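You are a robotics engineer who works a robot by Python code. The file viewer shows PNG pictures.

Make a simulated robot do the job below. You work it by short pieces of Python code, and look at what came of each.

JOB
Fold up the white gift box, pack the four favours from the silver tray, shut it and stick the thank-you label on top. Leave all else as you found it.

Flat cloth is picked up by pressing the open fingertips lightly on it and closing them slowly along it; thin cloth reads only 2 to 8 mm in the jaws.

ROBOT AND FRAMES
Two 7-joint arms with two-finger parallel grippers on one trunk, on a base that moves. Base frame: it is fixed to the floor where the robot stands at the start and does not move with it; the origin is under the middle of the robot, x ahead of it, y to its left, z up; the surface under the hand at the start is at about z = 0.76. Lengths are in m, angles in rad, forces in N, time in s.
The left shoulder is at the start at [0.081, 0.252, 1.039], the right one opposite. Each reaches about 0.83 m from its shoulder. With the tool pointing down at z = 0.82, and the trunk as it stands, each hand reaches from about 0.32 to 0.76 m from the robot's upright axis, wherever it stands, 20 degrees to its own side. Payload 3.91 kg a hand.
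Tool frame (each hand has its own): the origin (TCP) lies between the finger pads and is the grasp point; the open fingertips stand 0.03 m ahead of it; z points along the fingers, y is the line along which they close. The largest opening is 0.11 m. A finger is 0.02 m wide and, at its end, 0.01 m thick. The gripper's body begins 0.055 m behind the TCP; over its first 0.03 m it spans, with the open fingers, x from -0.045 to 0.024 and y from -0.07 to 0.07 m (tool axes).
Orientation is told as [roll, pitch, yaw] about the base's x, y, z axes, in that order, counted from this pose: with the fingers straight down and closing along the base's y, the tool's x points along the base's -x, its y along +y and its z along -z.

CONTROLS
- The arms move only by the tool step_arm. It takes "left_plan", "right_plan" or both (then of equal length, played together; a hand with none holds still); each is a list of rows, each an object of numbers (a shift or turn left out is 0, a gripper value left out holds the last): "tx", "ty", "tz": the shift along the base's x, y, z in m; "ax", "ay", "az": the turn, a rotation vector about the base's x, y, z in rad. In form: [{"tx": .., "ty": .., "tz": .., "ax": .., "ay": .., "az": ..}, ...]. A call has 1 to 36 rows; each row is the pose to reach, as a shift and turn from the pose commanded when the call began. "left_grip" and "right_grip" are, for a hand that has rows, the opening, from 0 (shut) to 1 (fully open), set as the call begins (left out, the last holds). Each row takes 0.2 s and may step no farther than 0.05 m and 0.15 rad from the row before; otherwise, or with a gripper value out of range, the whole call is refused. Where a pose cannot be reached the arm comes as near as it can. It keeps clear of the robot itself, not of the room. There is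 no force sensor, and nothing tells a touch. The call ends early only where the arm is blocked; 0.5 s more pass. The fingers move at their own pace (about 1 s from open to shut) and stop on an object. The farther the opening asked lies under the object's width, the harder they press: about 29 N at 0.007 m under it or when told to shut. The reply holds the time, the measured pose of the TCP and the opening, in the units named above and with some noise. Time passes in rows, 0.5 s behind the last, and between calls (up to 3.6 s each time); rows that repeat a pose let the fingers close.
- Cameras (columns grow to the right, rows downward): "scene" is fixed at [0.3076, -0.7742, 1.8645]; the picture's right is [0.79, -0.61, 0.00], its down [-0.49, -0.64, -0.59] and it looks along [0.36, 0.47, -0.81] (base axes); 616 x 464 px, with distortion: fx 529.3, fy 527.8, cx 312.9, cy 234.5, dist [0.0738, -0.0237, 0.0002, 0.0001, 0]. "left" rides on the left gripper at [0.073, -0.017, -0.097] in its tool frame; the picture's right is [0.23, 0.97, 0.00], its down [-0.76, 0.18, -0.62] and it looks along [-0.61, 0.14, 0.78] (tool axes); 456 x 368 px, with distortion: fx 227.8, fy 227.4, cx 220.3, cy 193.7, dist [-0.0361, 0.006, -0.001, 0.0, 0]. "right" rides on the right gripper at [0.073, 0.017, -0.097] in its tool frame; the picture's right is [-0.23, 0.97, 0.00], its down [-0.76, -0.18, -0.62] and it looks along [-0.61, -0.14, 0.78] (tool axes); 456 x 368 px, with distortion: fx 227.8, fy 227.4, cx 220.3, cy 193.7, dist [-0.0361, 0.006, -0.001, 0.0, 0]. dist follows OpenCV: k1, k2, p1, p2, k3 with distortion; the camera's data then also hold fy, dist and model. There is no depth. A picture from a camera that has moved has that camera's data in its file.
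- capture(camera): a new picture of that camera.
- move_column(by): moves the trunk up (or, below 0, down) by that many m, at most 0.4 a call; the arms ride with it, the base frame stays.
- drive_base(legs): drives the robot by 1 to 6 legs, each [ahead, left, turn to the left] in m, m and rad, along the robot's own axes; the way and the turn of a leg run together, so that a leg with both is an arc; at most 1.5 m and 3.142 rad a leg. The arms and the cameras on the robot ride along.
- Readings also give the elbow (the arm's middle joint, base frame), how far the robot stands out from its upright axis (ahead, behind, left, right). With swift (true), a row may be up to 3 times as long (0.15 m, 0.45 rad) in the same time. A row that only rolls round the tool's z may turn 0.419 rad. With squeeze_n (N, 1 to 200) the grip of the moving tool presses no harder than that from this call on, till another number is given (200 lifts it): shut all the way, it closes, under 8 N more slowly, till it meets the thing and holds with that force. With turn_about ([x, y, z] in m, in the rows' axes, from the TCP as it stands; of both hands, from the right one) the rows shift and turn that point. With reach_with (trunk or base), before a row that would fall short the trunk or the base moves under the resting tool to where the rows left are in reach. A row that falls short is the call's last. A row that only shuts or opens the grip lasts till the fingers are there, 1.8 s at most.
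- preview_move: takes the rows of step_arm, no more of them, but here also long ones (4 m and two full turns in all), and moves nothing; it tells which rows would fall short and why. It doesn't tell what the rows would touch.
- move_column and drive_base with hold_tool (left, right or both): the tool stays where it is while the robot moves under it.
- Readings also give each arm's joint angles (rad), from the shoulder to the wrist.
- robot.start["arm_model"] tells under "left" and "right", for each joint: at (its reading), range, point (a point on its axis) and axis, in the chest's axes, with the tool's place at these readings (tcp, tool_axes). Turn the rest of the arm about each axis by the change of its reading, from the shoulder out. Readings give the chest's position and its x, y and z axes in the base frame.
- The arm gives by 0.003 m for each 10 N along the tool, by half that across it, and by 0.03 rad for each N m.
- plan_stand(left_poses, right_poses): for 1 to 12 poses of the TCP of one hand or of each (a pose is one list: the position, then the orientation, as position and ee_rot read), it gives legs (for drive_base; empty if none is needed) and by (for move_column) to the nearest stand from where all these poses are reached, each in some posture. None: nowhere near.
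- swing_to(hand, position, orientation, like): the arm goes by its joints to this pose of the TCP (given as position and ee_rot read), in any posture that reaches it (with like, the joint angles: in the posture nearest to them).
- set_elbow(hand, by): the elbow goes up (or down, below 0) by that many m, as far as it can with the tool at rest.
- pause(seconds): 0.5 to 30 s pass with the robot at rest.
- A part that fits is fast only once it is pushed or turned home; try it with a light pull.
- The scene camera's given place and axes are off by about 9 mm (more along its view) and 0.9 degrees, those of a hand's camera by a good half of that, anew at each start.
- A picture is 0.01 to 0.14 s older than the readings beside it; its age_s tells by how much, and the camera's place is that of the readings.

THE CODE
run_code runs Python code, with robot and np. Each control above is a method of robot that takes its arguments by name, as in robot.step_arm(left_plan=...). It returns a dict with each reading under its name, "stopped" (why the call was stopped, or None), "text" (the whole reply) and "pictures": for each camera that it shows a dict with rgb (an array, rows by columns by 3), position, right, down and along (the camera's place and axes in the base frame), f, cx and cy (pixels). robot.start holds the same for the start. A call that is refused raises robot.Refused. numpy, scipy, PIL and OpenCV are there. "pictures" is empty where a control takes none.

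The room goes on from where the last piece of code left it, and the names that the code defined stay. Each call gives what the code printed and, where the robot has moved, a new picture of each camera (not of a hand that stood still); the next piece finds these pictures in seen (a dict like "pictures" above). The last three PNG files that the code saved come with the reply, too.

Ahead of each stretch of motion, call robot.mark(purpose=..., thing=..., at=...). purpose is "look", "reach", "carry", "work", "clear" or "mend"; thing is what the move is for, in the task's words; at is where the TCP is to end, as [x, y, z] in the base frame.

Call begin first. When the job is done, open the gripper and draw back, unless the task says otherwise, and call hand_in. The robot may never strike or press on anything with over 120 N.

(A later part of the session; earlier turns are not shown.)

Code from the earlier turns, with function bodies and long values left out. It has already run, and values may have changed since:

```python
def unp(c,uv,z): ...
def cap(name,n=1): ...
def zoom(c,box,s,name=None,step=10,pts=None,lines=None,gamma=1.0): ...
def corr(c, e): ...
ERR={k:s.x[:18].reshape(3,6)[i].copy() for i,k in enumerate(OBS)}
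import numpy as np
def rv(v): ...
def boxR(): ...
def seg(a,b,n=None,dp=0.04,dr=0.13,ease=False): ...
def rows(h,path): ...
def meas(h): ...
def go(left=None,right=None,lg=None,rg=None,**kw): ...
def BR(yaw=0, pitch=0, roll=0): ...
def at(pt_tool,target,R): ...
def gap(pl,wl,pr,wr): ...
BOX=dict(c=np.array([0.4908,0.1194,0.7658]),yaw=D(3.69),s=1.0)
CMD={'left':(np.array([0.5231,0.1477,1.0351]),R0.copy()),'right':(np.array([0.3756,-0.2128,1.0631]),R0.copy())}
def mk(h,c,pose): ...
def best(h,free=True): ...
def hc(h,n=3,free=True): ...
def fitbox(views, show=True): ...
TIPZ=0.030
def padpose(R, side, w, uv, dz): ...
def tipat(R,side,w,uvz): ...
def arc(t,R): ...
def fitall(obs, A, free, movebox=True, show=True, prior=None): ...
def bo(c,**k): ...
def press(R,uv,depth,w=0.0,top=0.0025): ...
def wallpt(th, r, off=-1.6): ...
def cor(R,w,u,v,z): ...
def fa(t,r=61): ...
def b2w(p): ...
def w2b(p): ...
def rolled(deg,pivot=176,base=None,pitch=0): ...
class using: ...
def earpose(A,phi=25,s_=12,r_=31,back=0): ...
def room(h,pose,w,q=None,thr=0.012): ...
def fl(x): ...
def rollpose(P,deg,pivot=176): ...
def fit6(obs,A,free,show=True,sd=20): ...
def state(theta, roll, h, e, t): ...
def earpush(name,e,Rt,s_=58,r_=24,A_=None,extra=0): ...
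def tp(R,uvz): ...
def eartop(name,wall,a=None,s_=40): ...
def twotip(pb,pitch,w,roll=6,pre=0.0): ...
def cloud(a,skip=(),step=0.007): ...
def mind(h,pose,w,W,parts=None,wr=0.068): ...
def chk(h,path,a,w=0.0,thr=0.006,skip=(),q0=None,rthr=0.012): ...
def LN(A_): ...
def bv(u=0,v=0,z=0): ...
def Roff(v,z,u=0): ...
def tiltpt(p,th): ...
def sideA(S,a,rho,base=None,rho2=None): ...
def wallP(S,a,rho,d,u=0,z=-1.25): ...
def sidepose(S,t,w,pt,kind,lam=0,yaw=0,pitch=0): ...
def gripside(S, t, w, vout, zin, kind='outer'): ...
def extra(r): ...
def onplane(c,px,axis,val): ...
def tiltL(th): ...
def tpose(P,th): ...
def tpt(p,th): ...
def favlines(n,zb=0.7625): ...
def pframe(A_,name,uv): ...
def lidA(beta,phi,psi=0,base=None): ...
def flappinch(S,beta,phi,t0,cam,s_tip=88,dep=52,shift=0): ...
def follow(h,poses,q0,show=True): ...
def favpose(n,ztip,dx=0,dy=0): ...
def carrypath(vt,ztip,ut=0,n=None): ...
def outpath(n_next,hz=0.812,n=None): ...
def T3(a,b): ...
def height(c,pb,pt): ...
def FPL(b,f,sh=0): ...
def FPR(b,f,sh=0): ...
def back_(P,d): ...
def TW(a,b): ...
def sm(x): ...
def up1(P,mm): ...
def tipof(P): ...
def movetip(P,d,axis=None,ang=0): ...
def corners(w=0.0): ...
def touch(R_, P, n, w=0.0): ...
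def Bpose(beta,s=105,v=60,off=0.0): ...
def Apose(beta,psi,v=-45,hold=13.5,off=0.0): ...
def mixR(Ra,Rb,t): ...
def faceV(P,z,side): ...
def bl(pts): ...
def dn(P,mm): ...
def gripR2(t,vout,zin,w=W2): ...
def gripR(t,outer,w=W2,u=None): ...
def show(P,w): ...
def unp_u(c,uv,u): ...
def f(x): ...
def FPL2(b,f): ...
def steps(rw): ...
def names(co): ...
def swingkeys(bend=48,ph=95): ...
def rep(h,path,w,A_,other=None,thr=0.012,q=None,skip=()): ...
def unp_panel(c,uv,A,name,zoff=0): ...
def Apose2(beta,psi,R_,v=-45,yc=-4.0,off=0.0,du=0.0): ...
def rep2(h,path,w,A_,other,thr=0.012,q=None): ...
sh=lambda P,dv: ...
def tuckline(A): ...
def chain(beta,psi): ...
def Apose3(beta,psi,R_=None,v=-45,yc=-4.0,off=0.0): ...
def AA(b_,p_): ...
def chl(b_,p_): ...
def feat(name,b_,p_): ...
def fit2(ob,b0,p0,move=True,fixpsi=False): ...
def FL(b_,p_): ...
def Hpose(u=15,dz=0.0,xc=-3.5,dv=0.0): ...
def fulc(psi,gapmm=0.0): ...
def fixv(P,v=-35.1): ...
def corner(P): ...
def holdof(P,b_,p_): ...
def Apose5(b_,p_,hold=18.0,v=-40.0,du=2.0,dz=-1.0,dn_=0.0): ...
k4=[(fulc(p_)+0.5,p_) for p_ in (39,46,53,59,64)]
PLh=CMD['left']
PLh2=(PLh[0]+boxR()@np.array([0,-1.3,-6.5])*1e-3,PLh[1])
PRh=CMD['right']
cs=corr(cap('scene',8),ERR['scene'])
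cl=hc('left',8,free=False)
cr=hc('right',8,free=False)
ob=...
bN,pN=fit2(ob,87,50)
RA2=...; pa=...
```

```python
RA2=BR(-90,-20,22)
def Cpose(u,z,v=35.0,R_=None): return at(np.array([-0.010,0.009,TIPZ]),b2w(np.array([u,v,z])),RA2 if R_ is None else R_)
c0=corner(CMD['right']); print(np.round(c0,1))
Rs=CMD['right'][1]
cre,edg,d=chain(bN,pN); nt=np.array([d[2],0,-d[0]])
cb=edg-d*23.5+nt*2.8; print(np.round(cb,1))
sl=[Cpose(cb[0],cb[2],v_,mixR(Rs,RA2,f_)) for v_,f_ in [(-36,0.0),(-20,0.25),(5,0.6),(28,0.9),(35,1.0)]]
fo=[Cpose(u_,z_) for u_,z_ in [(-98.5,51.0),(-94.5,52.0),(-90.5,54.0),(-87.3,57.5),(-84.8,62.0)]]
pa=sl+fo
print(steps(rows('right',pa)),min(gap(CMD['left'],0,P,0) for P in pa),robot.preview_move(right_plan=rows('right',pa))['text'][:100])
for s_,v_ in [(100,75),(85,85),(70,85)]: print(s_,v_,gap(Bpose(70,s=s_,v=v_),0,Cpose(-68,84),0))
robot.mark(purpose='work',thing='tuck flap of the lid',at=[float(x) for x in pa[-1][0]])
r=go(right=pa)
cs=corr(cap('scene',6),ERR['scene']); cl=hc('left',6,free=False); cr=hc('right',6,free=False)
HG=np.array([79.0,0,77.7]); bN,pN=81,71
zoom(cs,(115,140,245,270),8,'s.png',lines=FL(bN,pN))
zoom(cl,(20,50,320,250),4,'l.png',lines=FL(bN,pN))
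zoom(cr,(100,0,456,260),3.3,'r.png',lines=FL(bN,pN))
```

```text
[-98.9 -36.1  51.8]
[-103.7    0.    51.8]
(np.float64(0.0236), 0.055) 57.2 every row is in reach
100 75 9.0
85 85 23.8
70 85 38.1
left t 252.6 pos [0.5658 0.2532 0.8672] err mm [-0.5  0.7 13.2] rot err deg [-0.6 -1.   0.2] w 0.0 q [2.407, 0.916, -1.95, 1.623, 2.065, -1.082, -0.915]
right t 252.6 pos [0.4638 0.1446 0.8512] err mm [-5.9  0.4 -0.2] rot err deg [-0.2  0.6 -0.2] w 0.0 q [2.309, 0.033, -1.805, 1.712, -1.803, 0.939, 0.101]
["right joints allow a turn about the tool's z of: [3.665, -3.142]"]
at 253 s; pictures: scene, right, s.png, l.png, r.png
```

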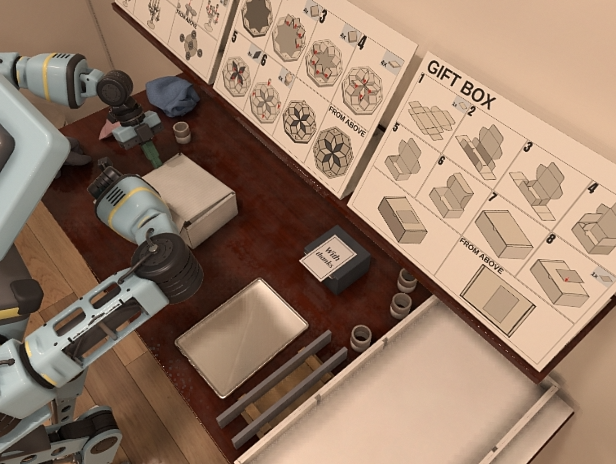

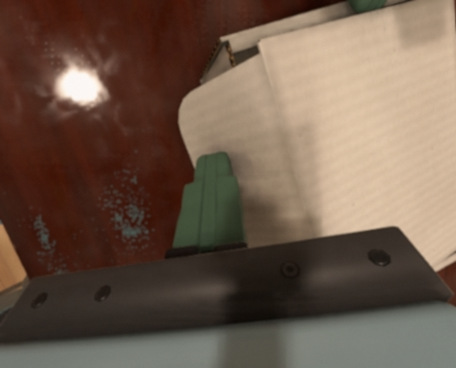

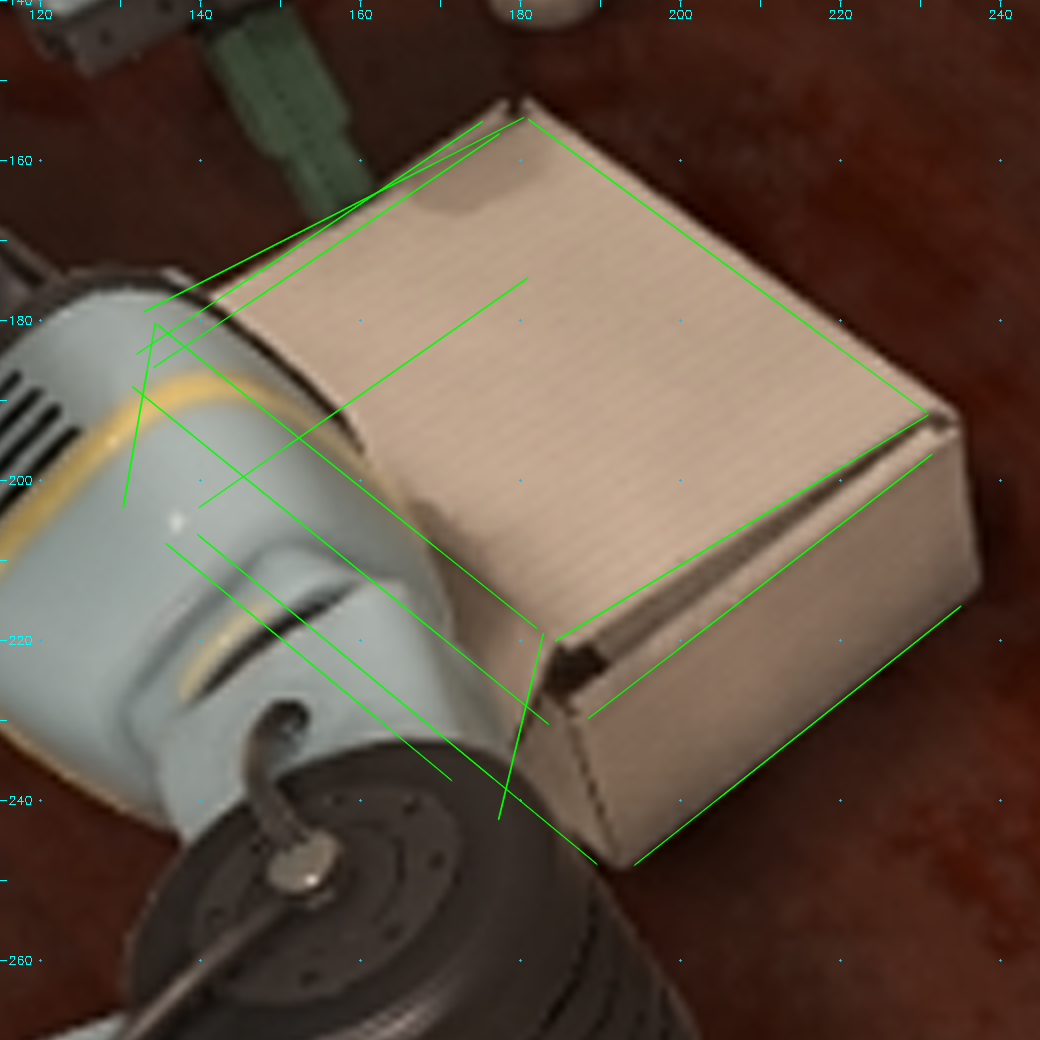

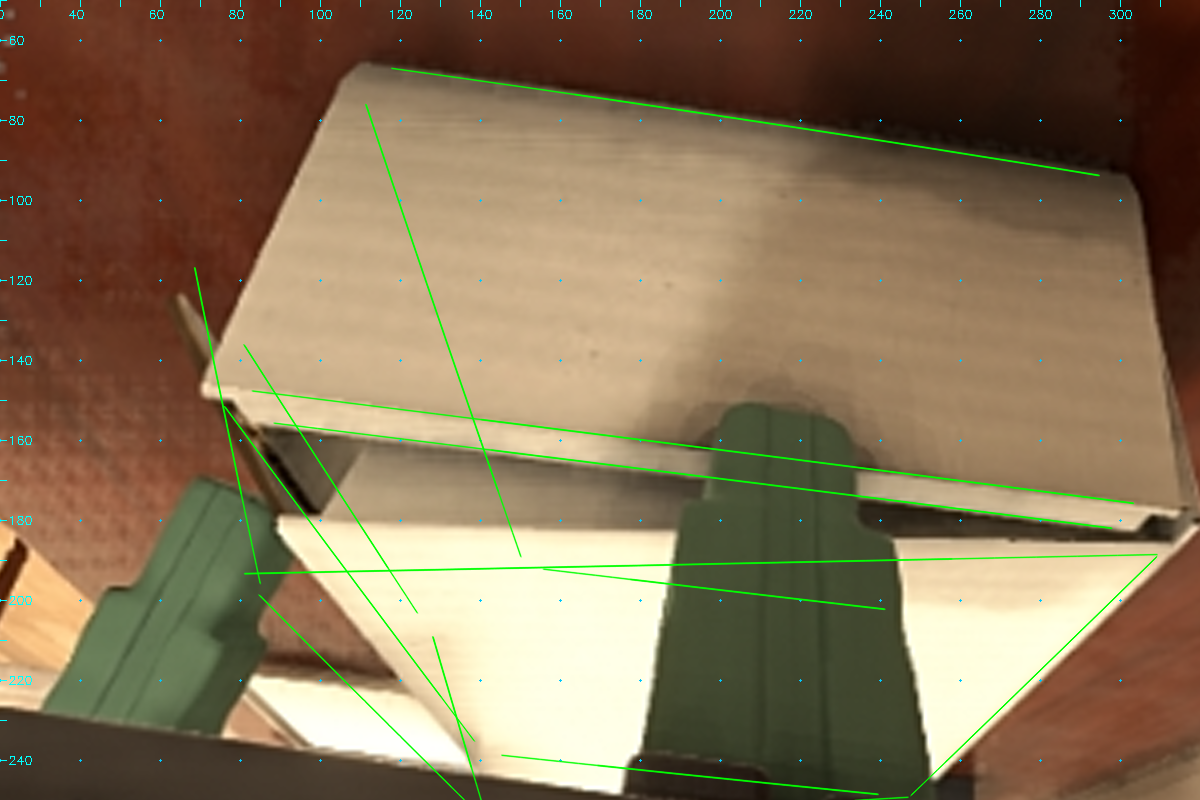

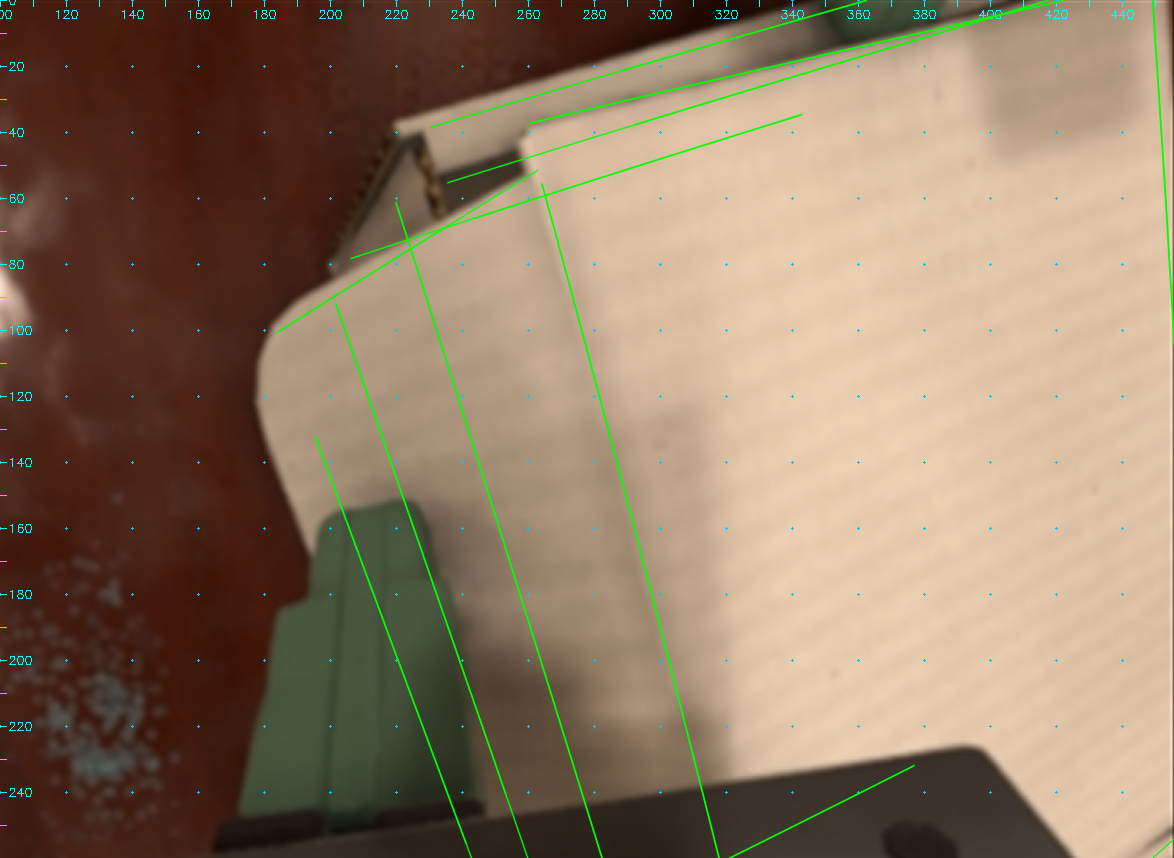

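```python
cs=corr(cap('scene',12),ERR['scene']); cl=hc('left',8,free=False); cr=hc('right',8,free=False)
zoom(cs,(170,140,245,255),10,'s.png',step=5)
zoom(cl,(260,150,340,215),14,'l.png',step=5,gamma=1.3)
zoom(cr,(170,20,300,130),9,'r.png',step=5)
```

```text
at 253 s; pictures: s.png, l.png, r.png
```

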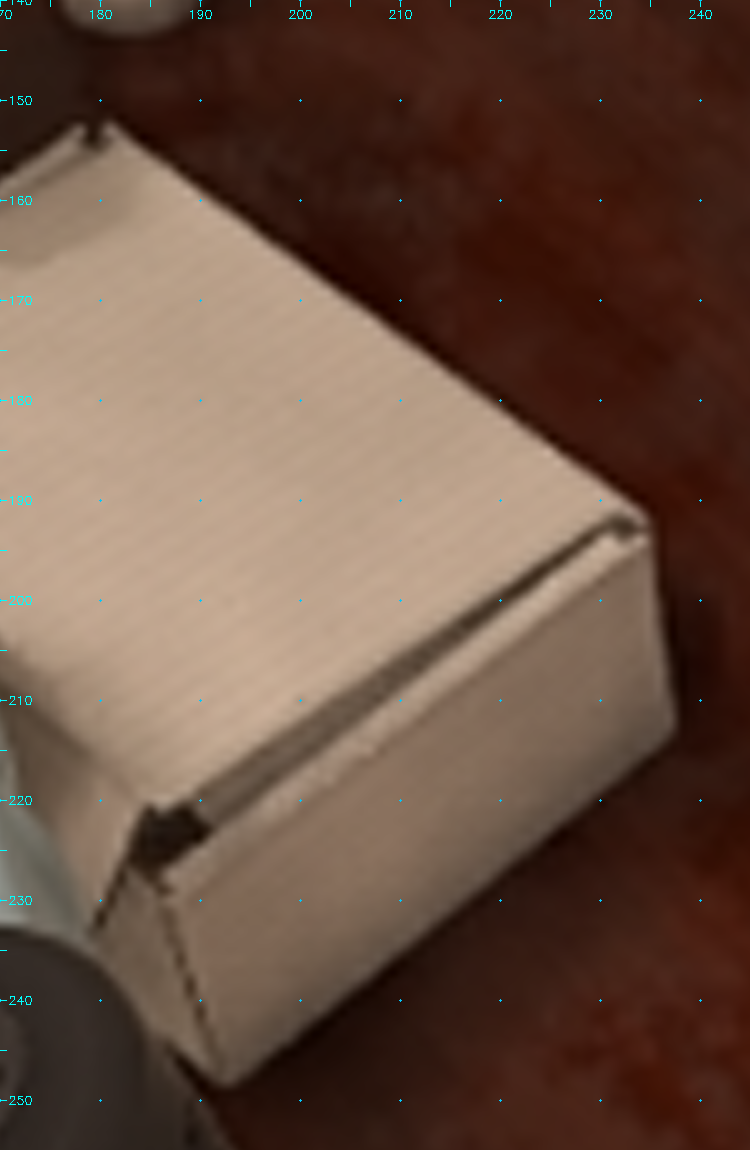

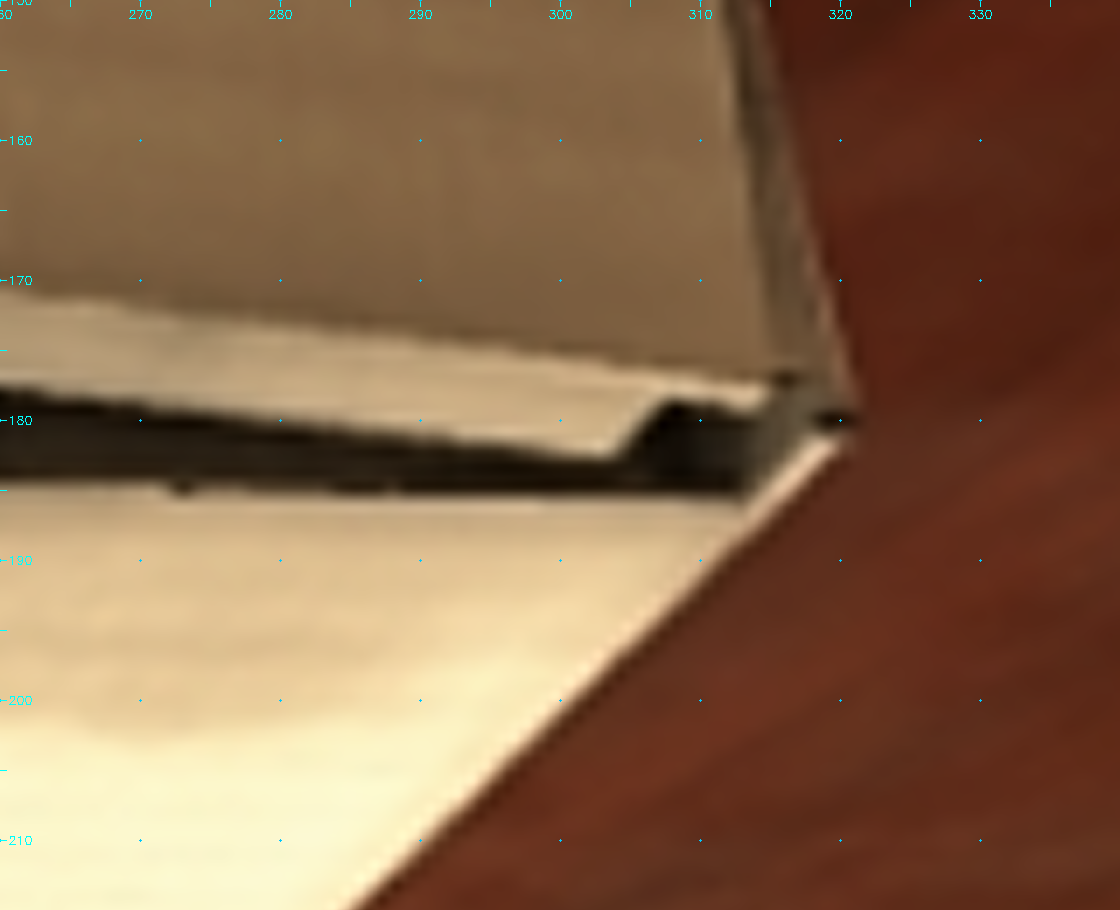

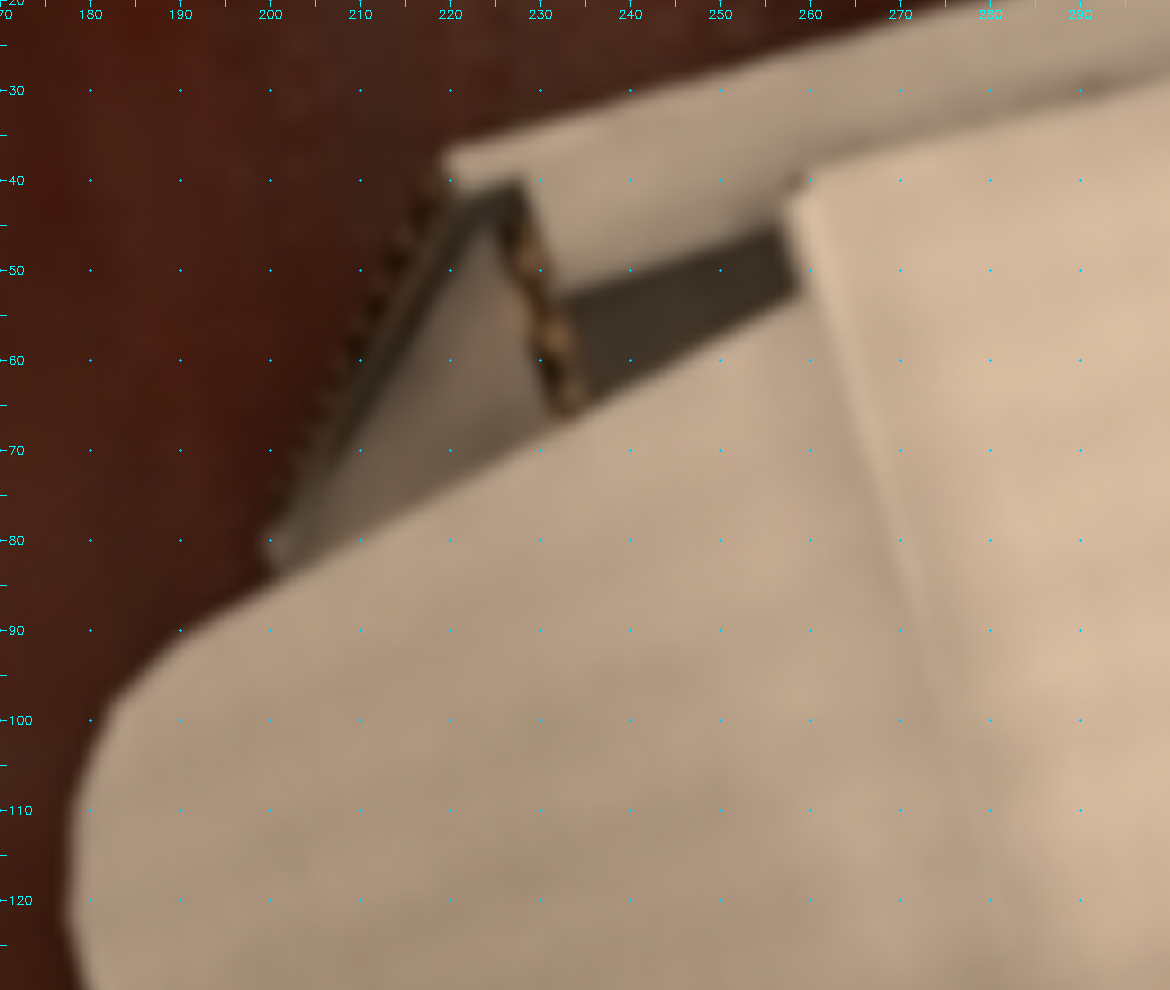

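```python
ob=[(cs,'bRb',(237.6,213.2)),(cs,'bRf',(192.3,248.8)),(cs,'botR',(215,231.3)),(cs,'back',(200,166)),(cs,'back',(225,184)),(cs,'lidR',(195,215)),(cs,'lidR',(220,198.3)),(cs,'crease',(180,215.5)),(cs,'tuckR',(182,227.5)),
    (cl,'cLf',(70.5,146.5)),(cl,'bLf',(109.5,65.5)),(cl,'botL',(200,78.5)),(cl,'botL',(280,91)),(cl,'back',(310,190.3)),(cl,'back',(290,210.5)),(cl,'lidL',(110,180)),(cl,'lidL',(170,182.5)),(cl,'lidL',(280,184.7)),
    (cl,'ridgeLo',(110,153)),(cl,'ridgeLo',(270,172.3)),(cl,'ridgeLi',(110,160)),(cl,'ridgeLi',(270,179)),(cl,'tuckL',(68,135.5)),(cl,'tuckL',(84,168)),
    (cr,'cLf',(219.5,37)),(cr,'ridgeLo',(260,24)),(cr,'lidL',(265,38)),(cr,'lidL',(298,29)),(cr,'crease',(263.5,55)),(cr,'crease',(273.5,90)),(cr,'tuckL',(200,85)),(cr,'tuckL',(250,57.5)),(cr,'edgeo',(182,140)),(cr,'edgeo',(192,164))]
for hu in (79,81,83):
    HG=np.array([hu,0,77.7]); b_,p_=fit2(ob,84,60)
HG=np.array([81.5,0,77.7]); bN,pN=fit2(ob,84,60)
print('hold,normal,v cmd',holdof(CMD['right'],bN,pN),'meas',holdof(meas('right'),bN,pN),corner(meas('right')))
print('front top',[np.round(w2b(unp(cr,uv,BOX['c'][2]+0.074)),1) for uv in [(227,46),(232.5,64)]])
cre,edg,d=chain(bN,pN); print(cre,edg,'tuck u at z=74.5:',cre[0]+(74.5-cre[2])*d[0]/d[2])
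zoom(cl,(20,50,330,250),3.8,'l.png',lines=FL(bN,pN))
zoom(cr,(100,0,456,260),3.3,'r.png',lines=FL(bN,pN))
```

```text
box [0.582  0.1329 0.7619] yaw 11.81 d [3.2 2.2 0.2] beta 84.1 psi 56.5
[-0.4  0.5  0.3  0.2  0.3  0.3  0.3  1.5  1.6 -0.1  0.   1.3 -0.9 -1.1
  1.2 -1.2 -0.9  0.8 -0.3  0.9  1.1 -1.3 -0.7  1.2  0.7  1.5  1.9  1.5
  1.8  1.3  0.8  0.4  0.7  0.6  0.5 -1.2  0.3  0.4  1.6  1.8  0.9  0.6
 -0.6 -0.2]
box [0.5809 0.1326 0.7619] yaw 11.75 d [-1.1 -0.3 -0.1] beta 84.3 psi 55.2
[-0.2  0.1 -0.   0.3 -0.2 -0.1  0.3  1.1  1.3 -0.   0.1  1.  -0.8 -1.
  0.7 -0.5 -0.7  0.1  0.2  0.8  1.  -2.  -1.4  0.9  0.6  1.5  1.9  1.5
  1.7  1.2  0.8 -0.3  0.9 -0.3  0.2 -1.3  0.4  0.5  1.   1.1  0.9  0.8
 -0.4 -0.1]
box [0.5798 0.1323 0.7619] yaw 11.70 d [-1.1 -0.3 -0.1] beta 84.5 psi 53.9
[-0.1 -0.4 -0.3  0.4 -0.6 -0.4  0.2  0.6  0.9  0.1  0.1  0.7 -0.7 -0.9
  0.2  0.2 -0.6 -0.7  0.8  0.8  0.9 -2.7 -2.1  0.7  0.5  1.6  1.9  1.4
  1.7  1.2  0.7 -1.   1.1 -1.1 -0.1 -1.3  0.5  0.6  0.3  0.5  0.9  1.
 -0.3  0.1]
box [0.5806 0.1325 0.7619] yaw 11.74 d [0.8 0.2 0. ] beta 84.3 psi 54.9
[-0.2 -0.  -0.1  0.4 -0.3 -0.1  0.3  1.   1.2  0.   0.1  1.  -0.8 -0.9
  0.6 -0.3 -0.7 -0.1  0.4  0.8  1.  -2.2 -1.6  0.9  0.6  1.6  1.9  1.4
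  1.7  1.2  0.8 -0.5  1.  -0.5  0.1 -1.3  0.4  0.5  0.8  1.   0.9  0.9
 -0.4 -0. ]
hold,normal,v cmd [33.  -3.8 33.8] meas [28.8  0.4 35.4] [-92.80259099  35.35118724  61.58784617]
front top [array([-73.8, 105. ,  73.4]), array([-73.9,  95.7,  73.4])]
[-65.77928916   0.          92.28804257] [-111.29605699    0.           39.50249676] tuck u at z=74.5: -81.11784805999167
at 253 s; pictures: l.png, r.png
```

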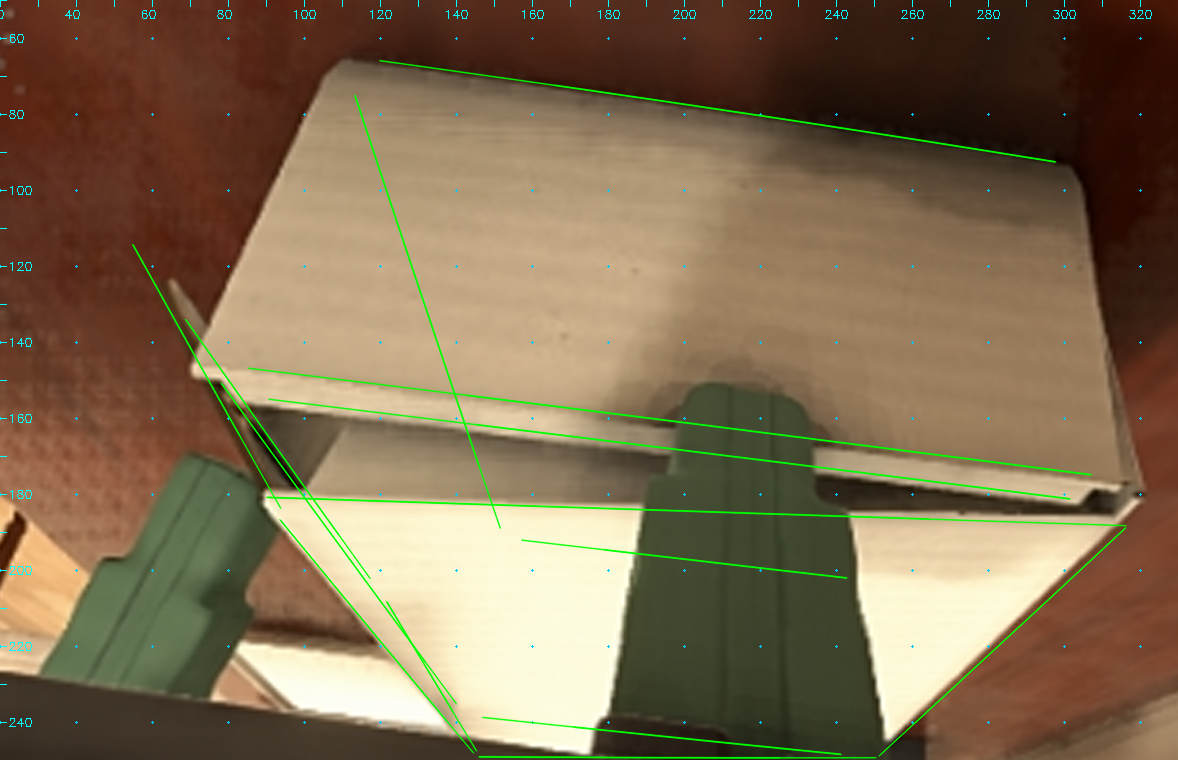

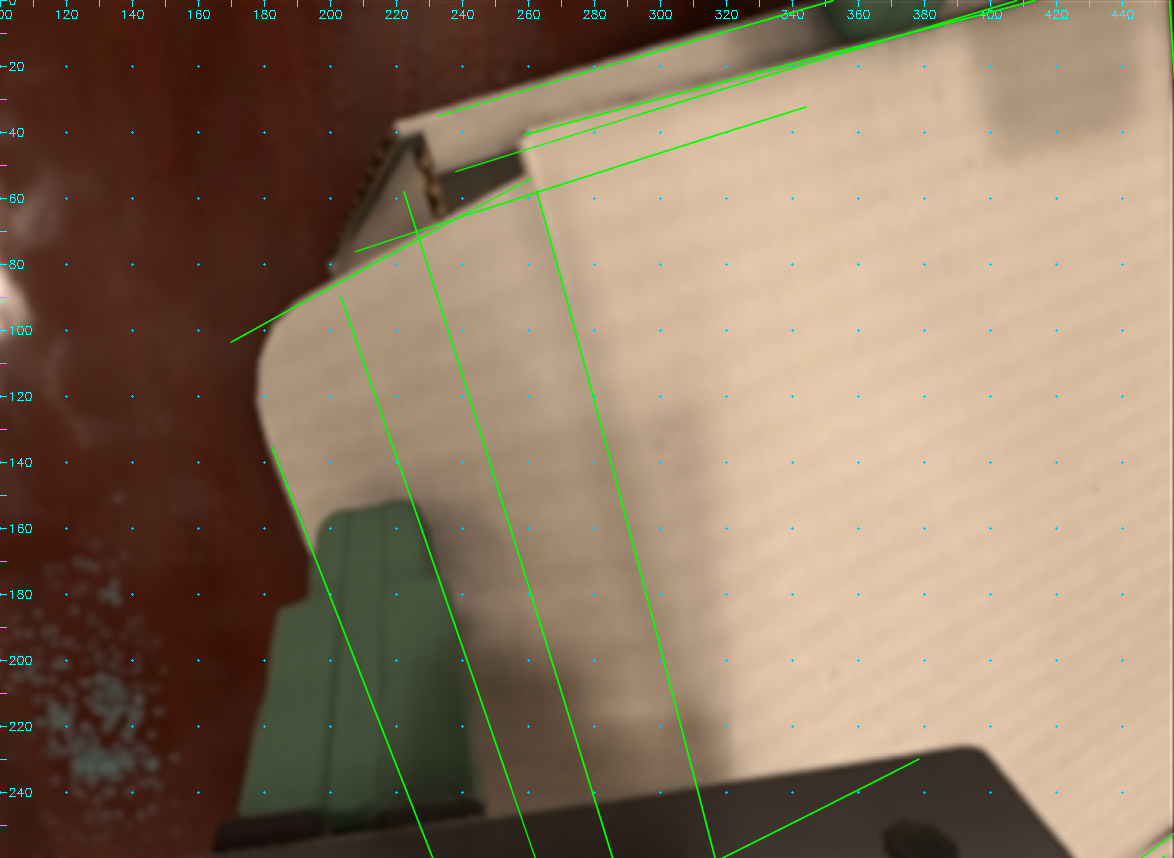

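```python
FC=np.array([-75.1,0,74.5])
def cpt(b_,p_,hold=29.0):
    cre,edg,d=chain(b_,p_); nt=np.array([d[2],0,-d[0]]); return (edg-d*hold+nt*0.5)[[0,2]]
for p_ in (55,62,69,76,82,87,91,94):
    b_=fulc(p_,2.5); print(p_,round(b_,1),np.round(cpt(b_,p_),1),np.round(chain(b_,p_)[1][[0,2]],1))
OFF=np.array([5.3,0.6])
kA=[(fulc(p_,g_),p_) for p_,g_ in [(61,3.2),(67,3.0),(73,2.8),(78,2.8),(82,2.8)]]
pa=[Cpose(*(cpt(*k_)+OFF),v=33.8) for k_ in kA]
print([np.round(corner(P),1) for P in pa])
PLh=CMD['left']; PLh2=(PLh[0]+boxR()@np.array([0,-0.4,-1.6])*1e-3,PLh[1])
robot.mark(purpose='work',thing='tuck flap of the lid',at=[float(x) for x in pa[-1][0]])
r=go(left=[PLh2]*len(pa),right=pa)
cs=corr(cap('scene',6),ERR['scene']); cl=hc('left',6,free=False); cr=hc('right',6,free=False)
bN,pN=kA[-1]; print(bN,pN)
zoom(cs,(115,140,245,270),8,'s.png',lines=FL(bN,pN))
zoom(cl,(20,50,330,250),3.8,'l.png',lines=FL(bN,pN))
zoom(cr,(100,0,456,260),3.3,'r.png',lines=FL(bN,pN))
```

```text
55 84.7 [-92.6  60.5] [-110.9   38.1]
62 83.3 [-89.1  61.9] [-105.2   37.8]
69 81.2 [-85.4  65.1] [-99.4  39.7]
76 78.4 [-81.5  71.1] [-93.6  44.7]
82 74.9 [-77.8  79.1] [-88.7  52.2]
87 71.0 [-74.1  88.3] [-84.5  61.3]
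91 67.2 [-70.5  97.5] [-80.8  70.4]
94 63.9 [-67.2 105.4] [-77.6  78.4]
[array([-84.4,  33.8,  63.5]), array([-81.3,  33.8,  65.6]), array([-78. ,  33.8,  69.4]), array([-75.1,  33.8,  74.7]), array([-72.5,  33.8,  80.4])]
left t 254.0 pos [0.5658 0.2531 0.8671] err mm [-0.6  1.  14.7] rot err deg [-0.7 -1.1  0.2] w 0.0 q [2.405, 0.916, -1.948, 1.623, 2.063, -1.08, -0.915]
right t 254.0 pos [0.4784 0.1474 0.8699] err mm [-5.5  0.3 -0.1] rot err deg [-0.2  0.3  0.1] w 0.0 q [2.327, 0.03, -1.773, 1.656, -1.745, 0.956, 0.026]
["left joints allow a turn about the tool's z of: [2.094, -4.189]", "right joints allow a turn about the tool's z of: [3.491, -2.967]"]
74.60895087346353 82
at 254 s; pictures: scene, right, s.png, l.png, r.png
```

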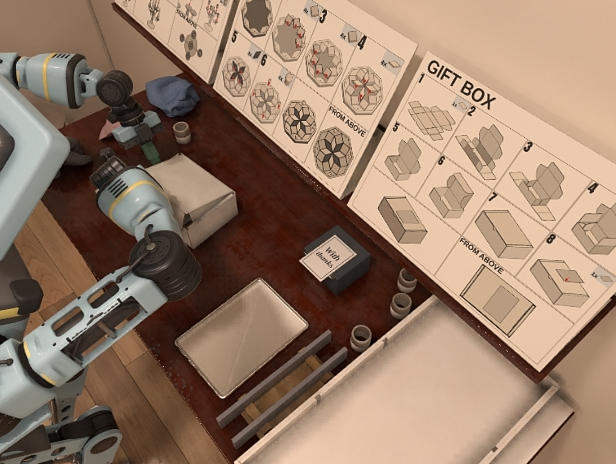

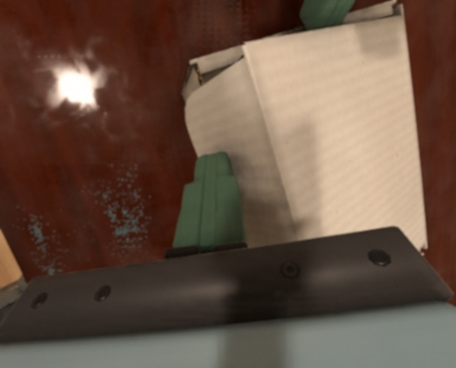

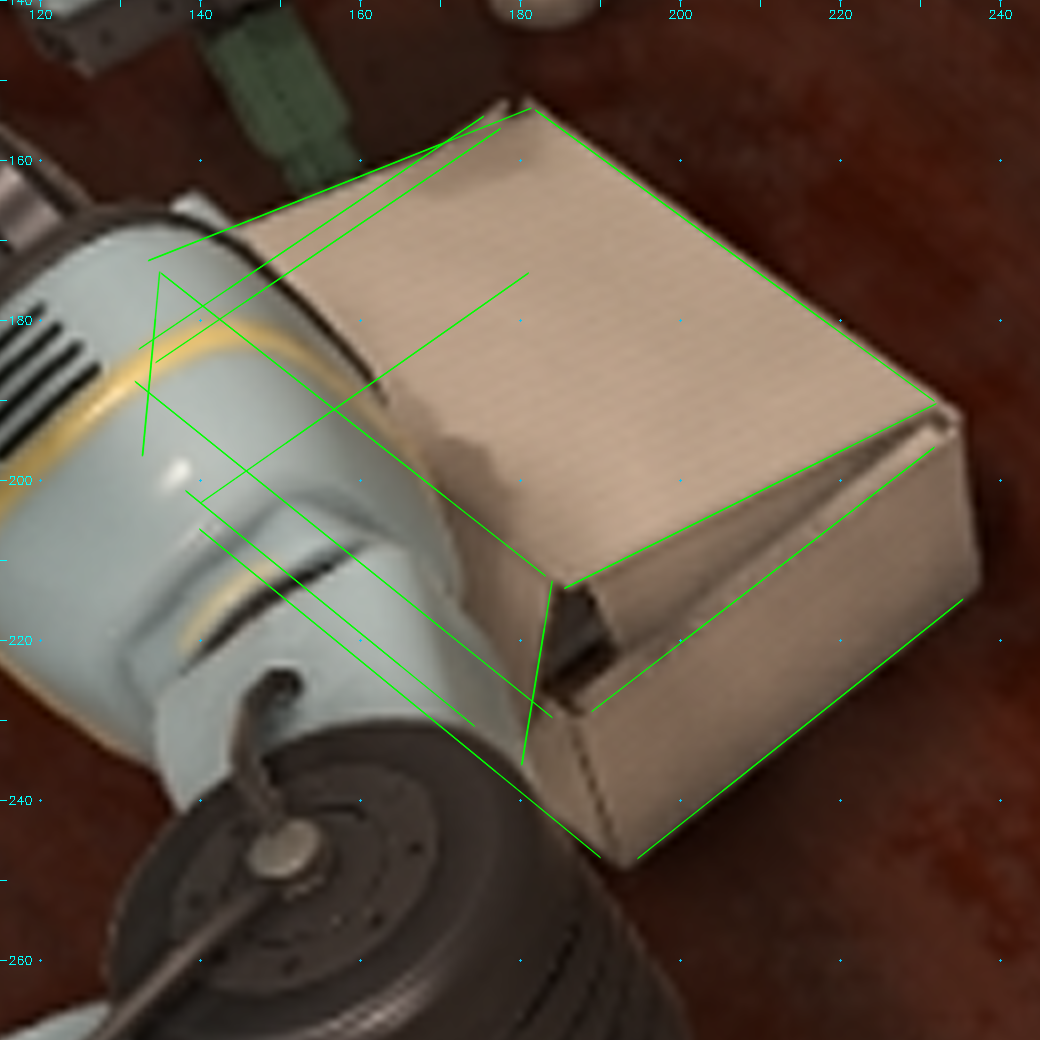

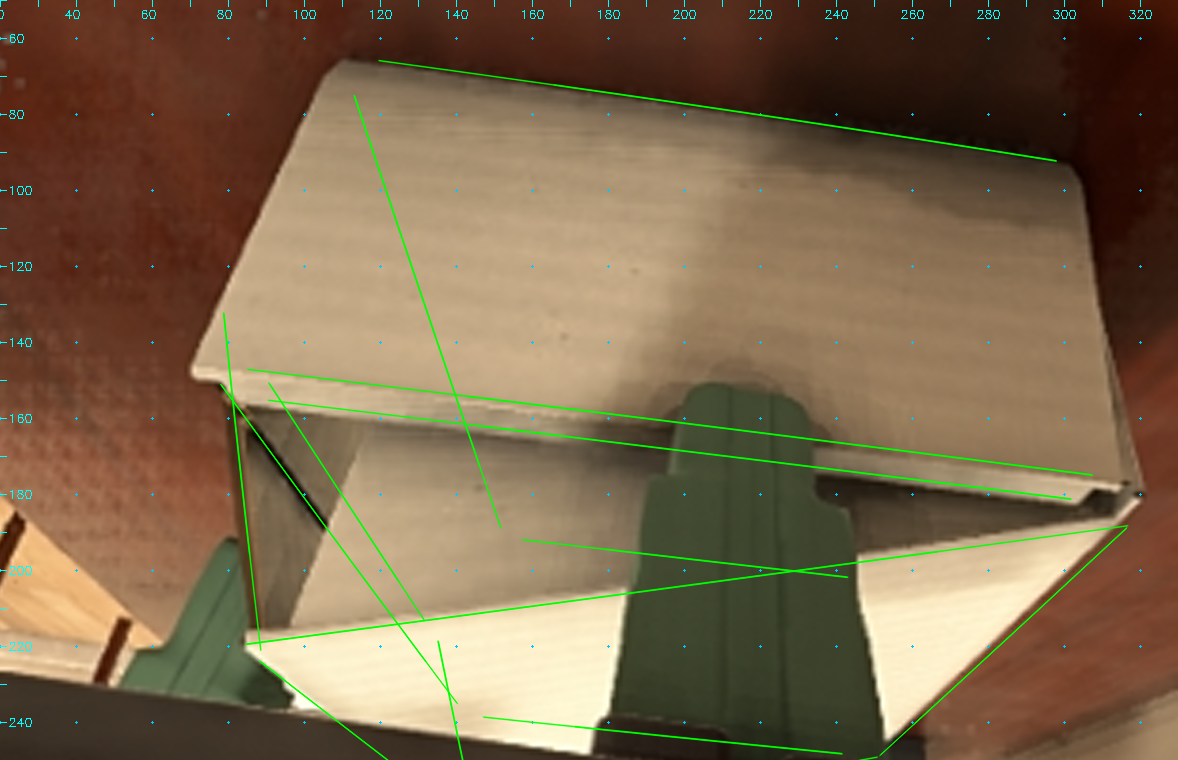

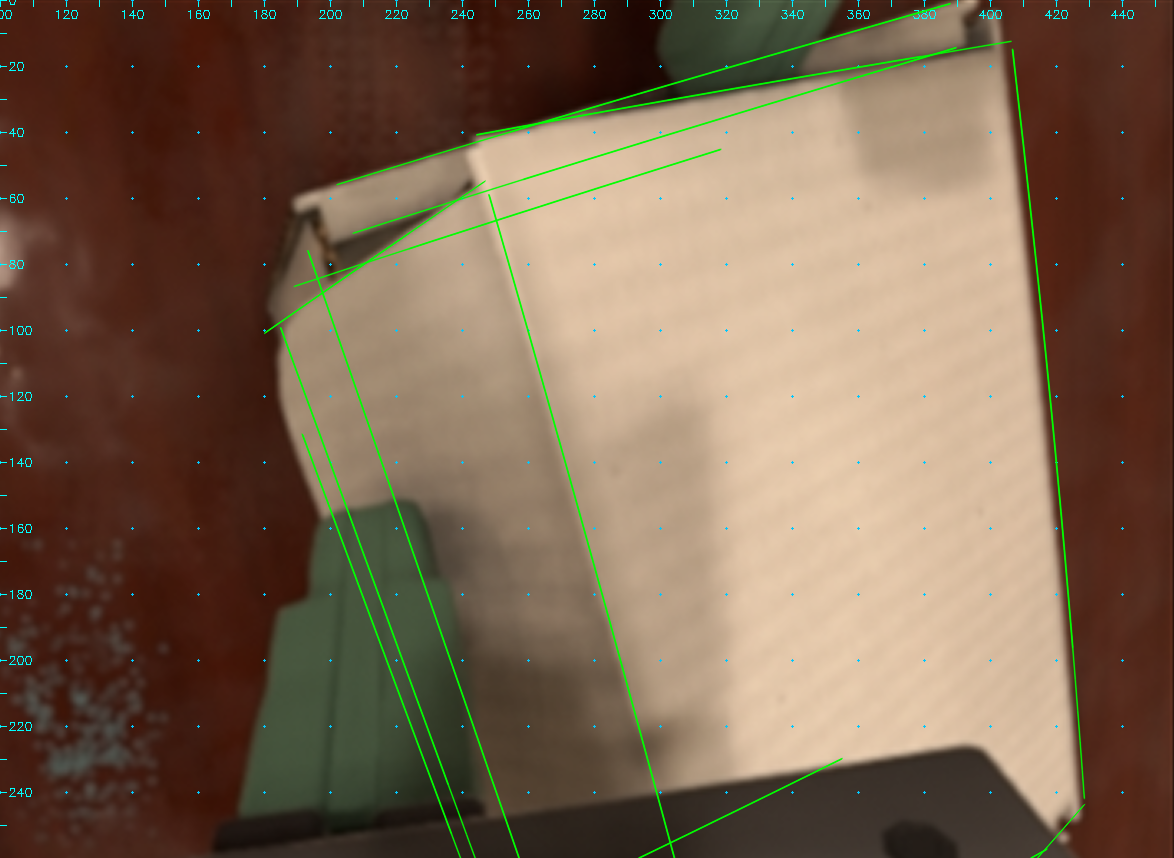

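```python
kB=[(70.8,87),(66.8,91),(63.2,94.5),(61.5,98.5),(61.3,101.5),(61.5,103)]
pa=[Cpose(*(cpt(*k_)+OFF),v=33.8) for k_ in kB]
print([np.round(corner(P),1) for P in pa],[np.round(chain(*k_)[1][[0,2]],1) for k_ in kB],min(gap(CMD['left'],0,P,0) for P in pa))
robot.mark(purpose='work',thing='tuck flap of the lid',at=[float(x) for x in pa[-1][0]])
r=go(right=pa)
cs=corr(cap('scene',6),ERR['scene']); cl=hc('left',6,free=False); cr=hc('right',6,free=False)
bN,pN=kB[-1]; print(bN,pN)
zoom(cs,(160,180,220,260),12,'s.png',step=5)
zoom(cl,(50,120,170,245),8,'l.png',lines=FL(bN,pN))
zoom(cr,(120,30,300,200),6,'r.png',lines=FL(bN,pN))
```

```text
[array([-68.8,  33.8,  89.5]), array([-65.1,  33.8,  99.1]), array([-61.2,  33.8, 107.6]), array([-57.7,  33.8, 110.8]), array([-55.5,  33.8, 110.6]), array([-54.6,  33.8, 109.8])] [array([-84.6,  61.8]), array([-80.9,  71.5]), array([-77.1,  79.9]), array([-72.4,  82.8]), array([-68.9,  82.2]), array([-67.2,  81.2])] 63.9
left t 255.3 pos [0.5659 0.2531 0.8671] err mm [-0.5  1.  14.7] rot err deg [-0.7 -1.1  0.2] w 0.0 q [2.396, 0.915, -1.95, 1.62, 2.063, -1.075, -0.92]
right t 255.3 pos [0.4978 0.1513 0.9005] err mm [-3.7  0.5  0.9] rot err deg [-0.1  0.1  0.1] w 0.0 q [2.353, 0.021, -1.735, 1.581, -1.665, 0.984, -0.066]
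["right joints allow a turn about the tool's z of: [3.142, -2.793]"]
61.5 103
at 255 s; pictures: scene, right, s.png, l.png, r.png
```

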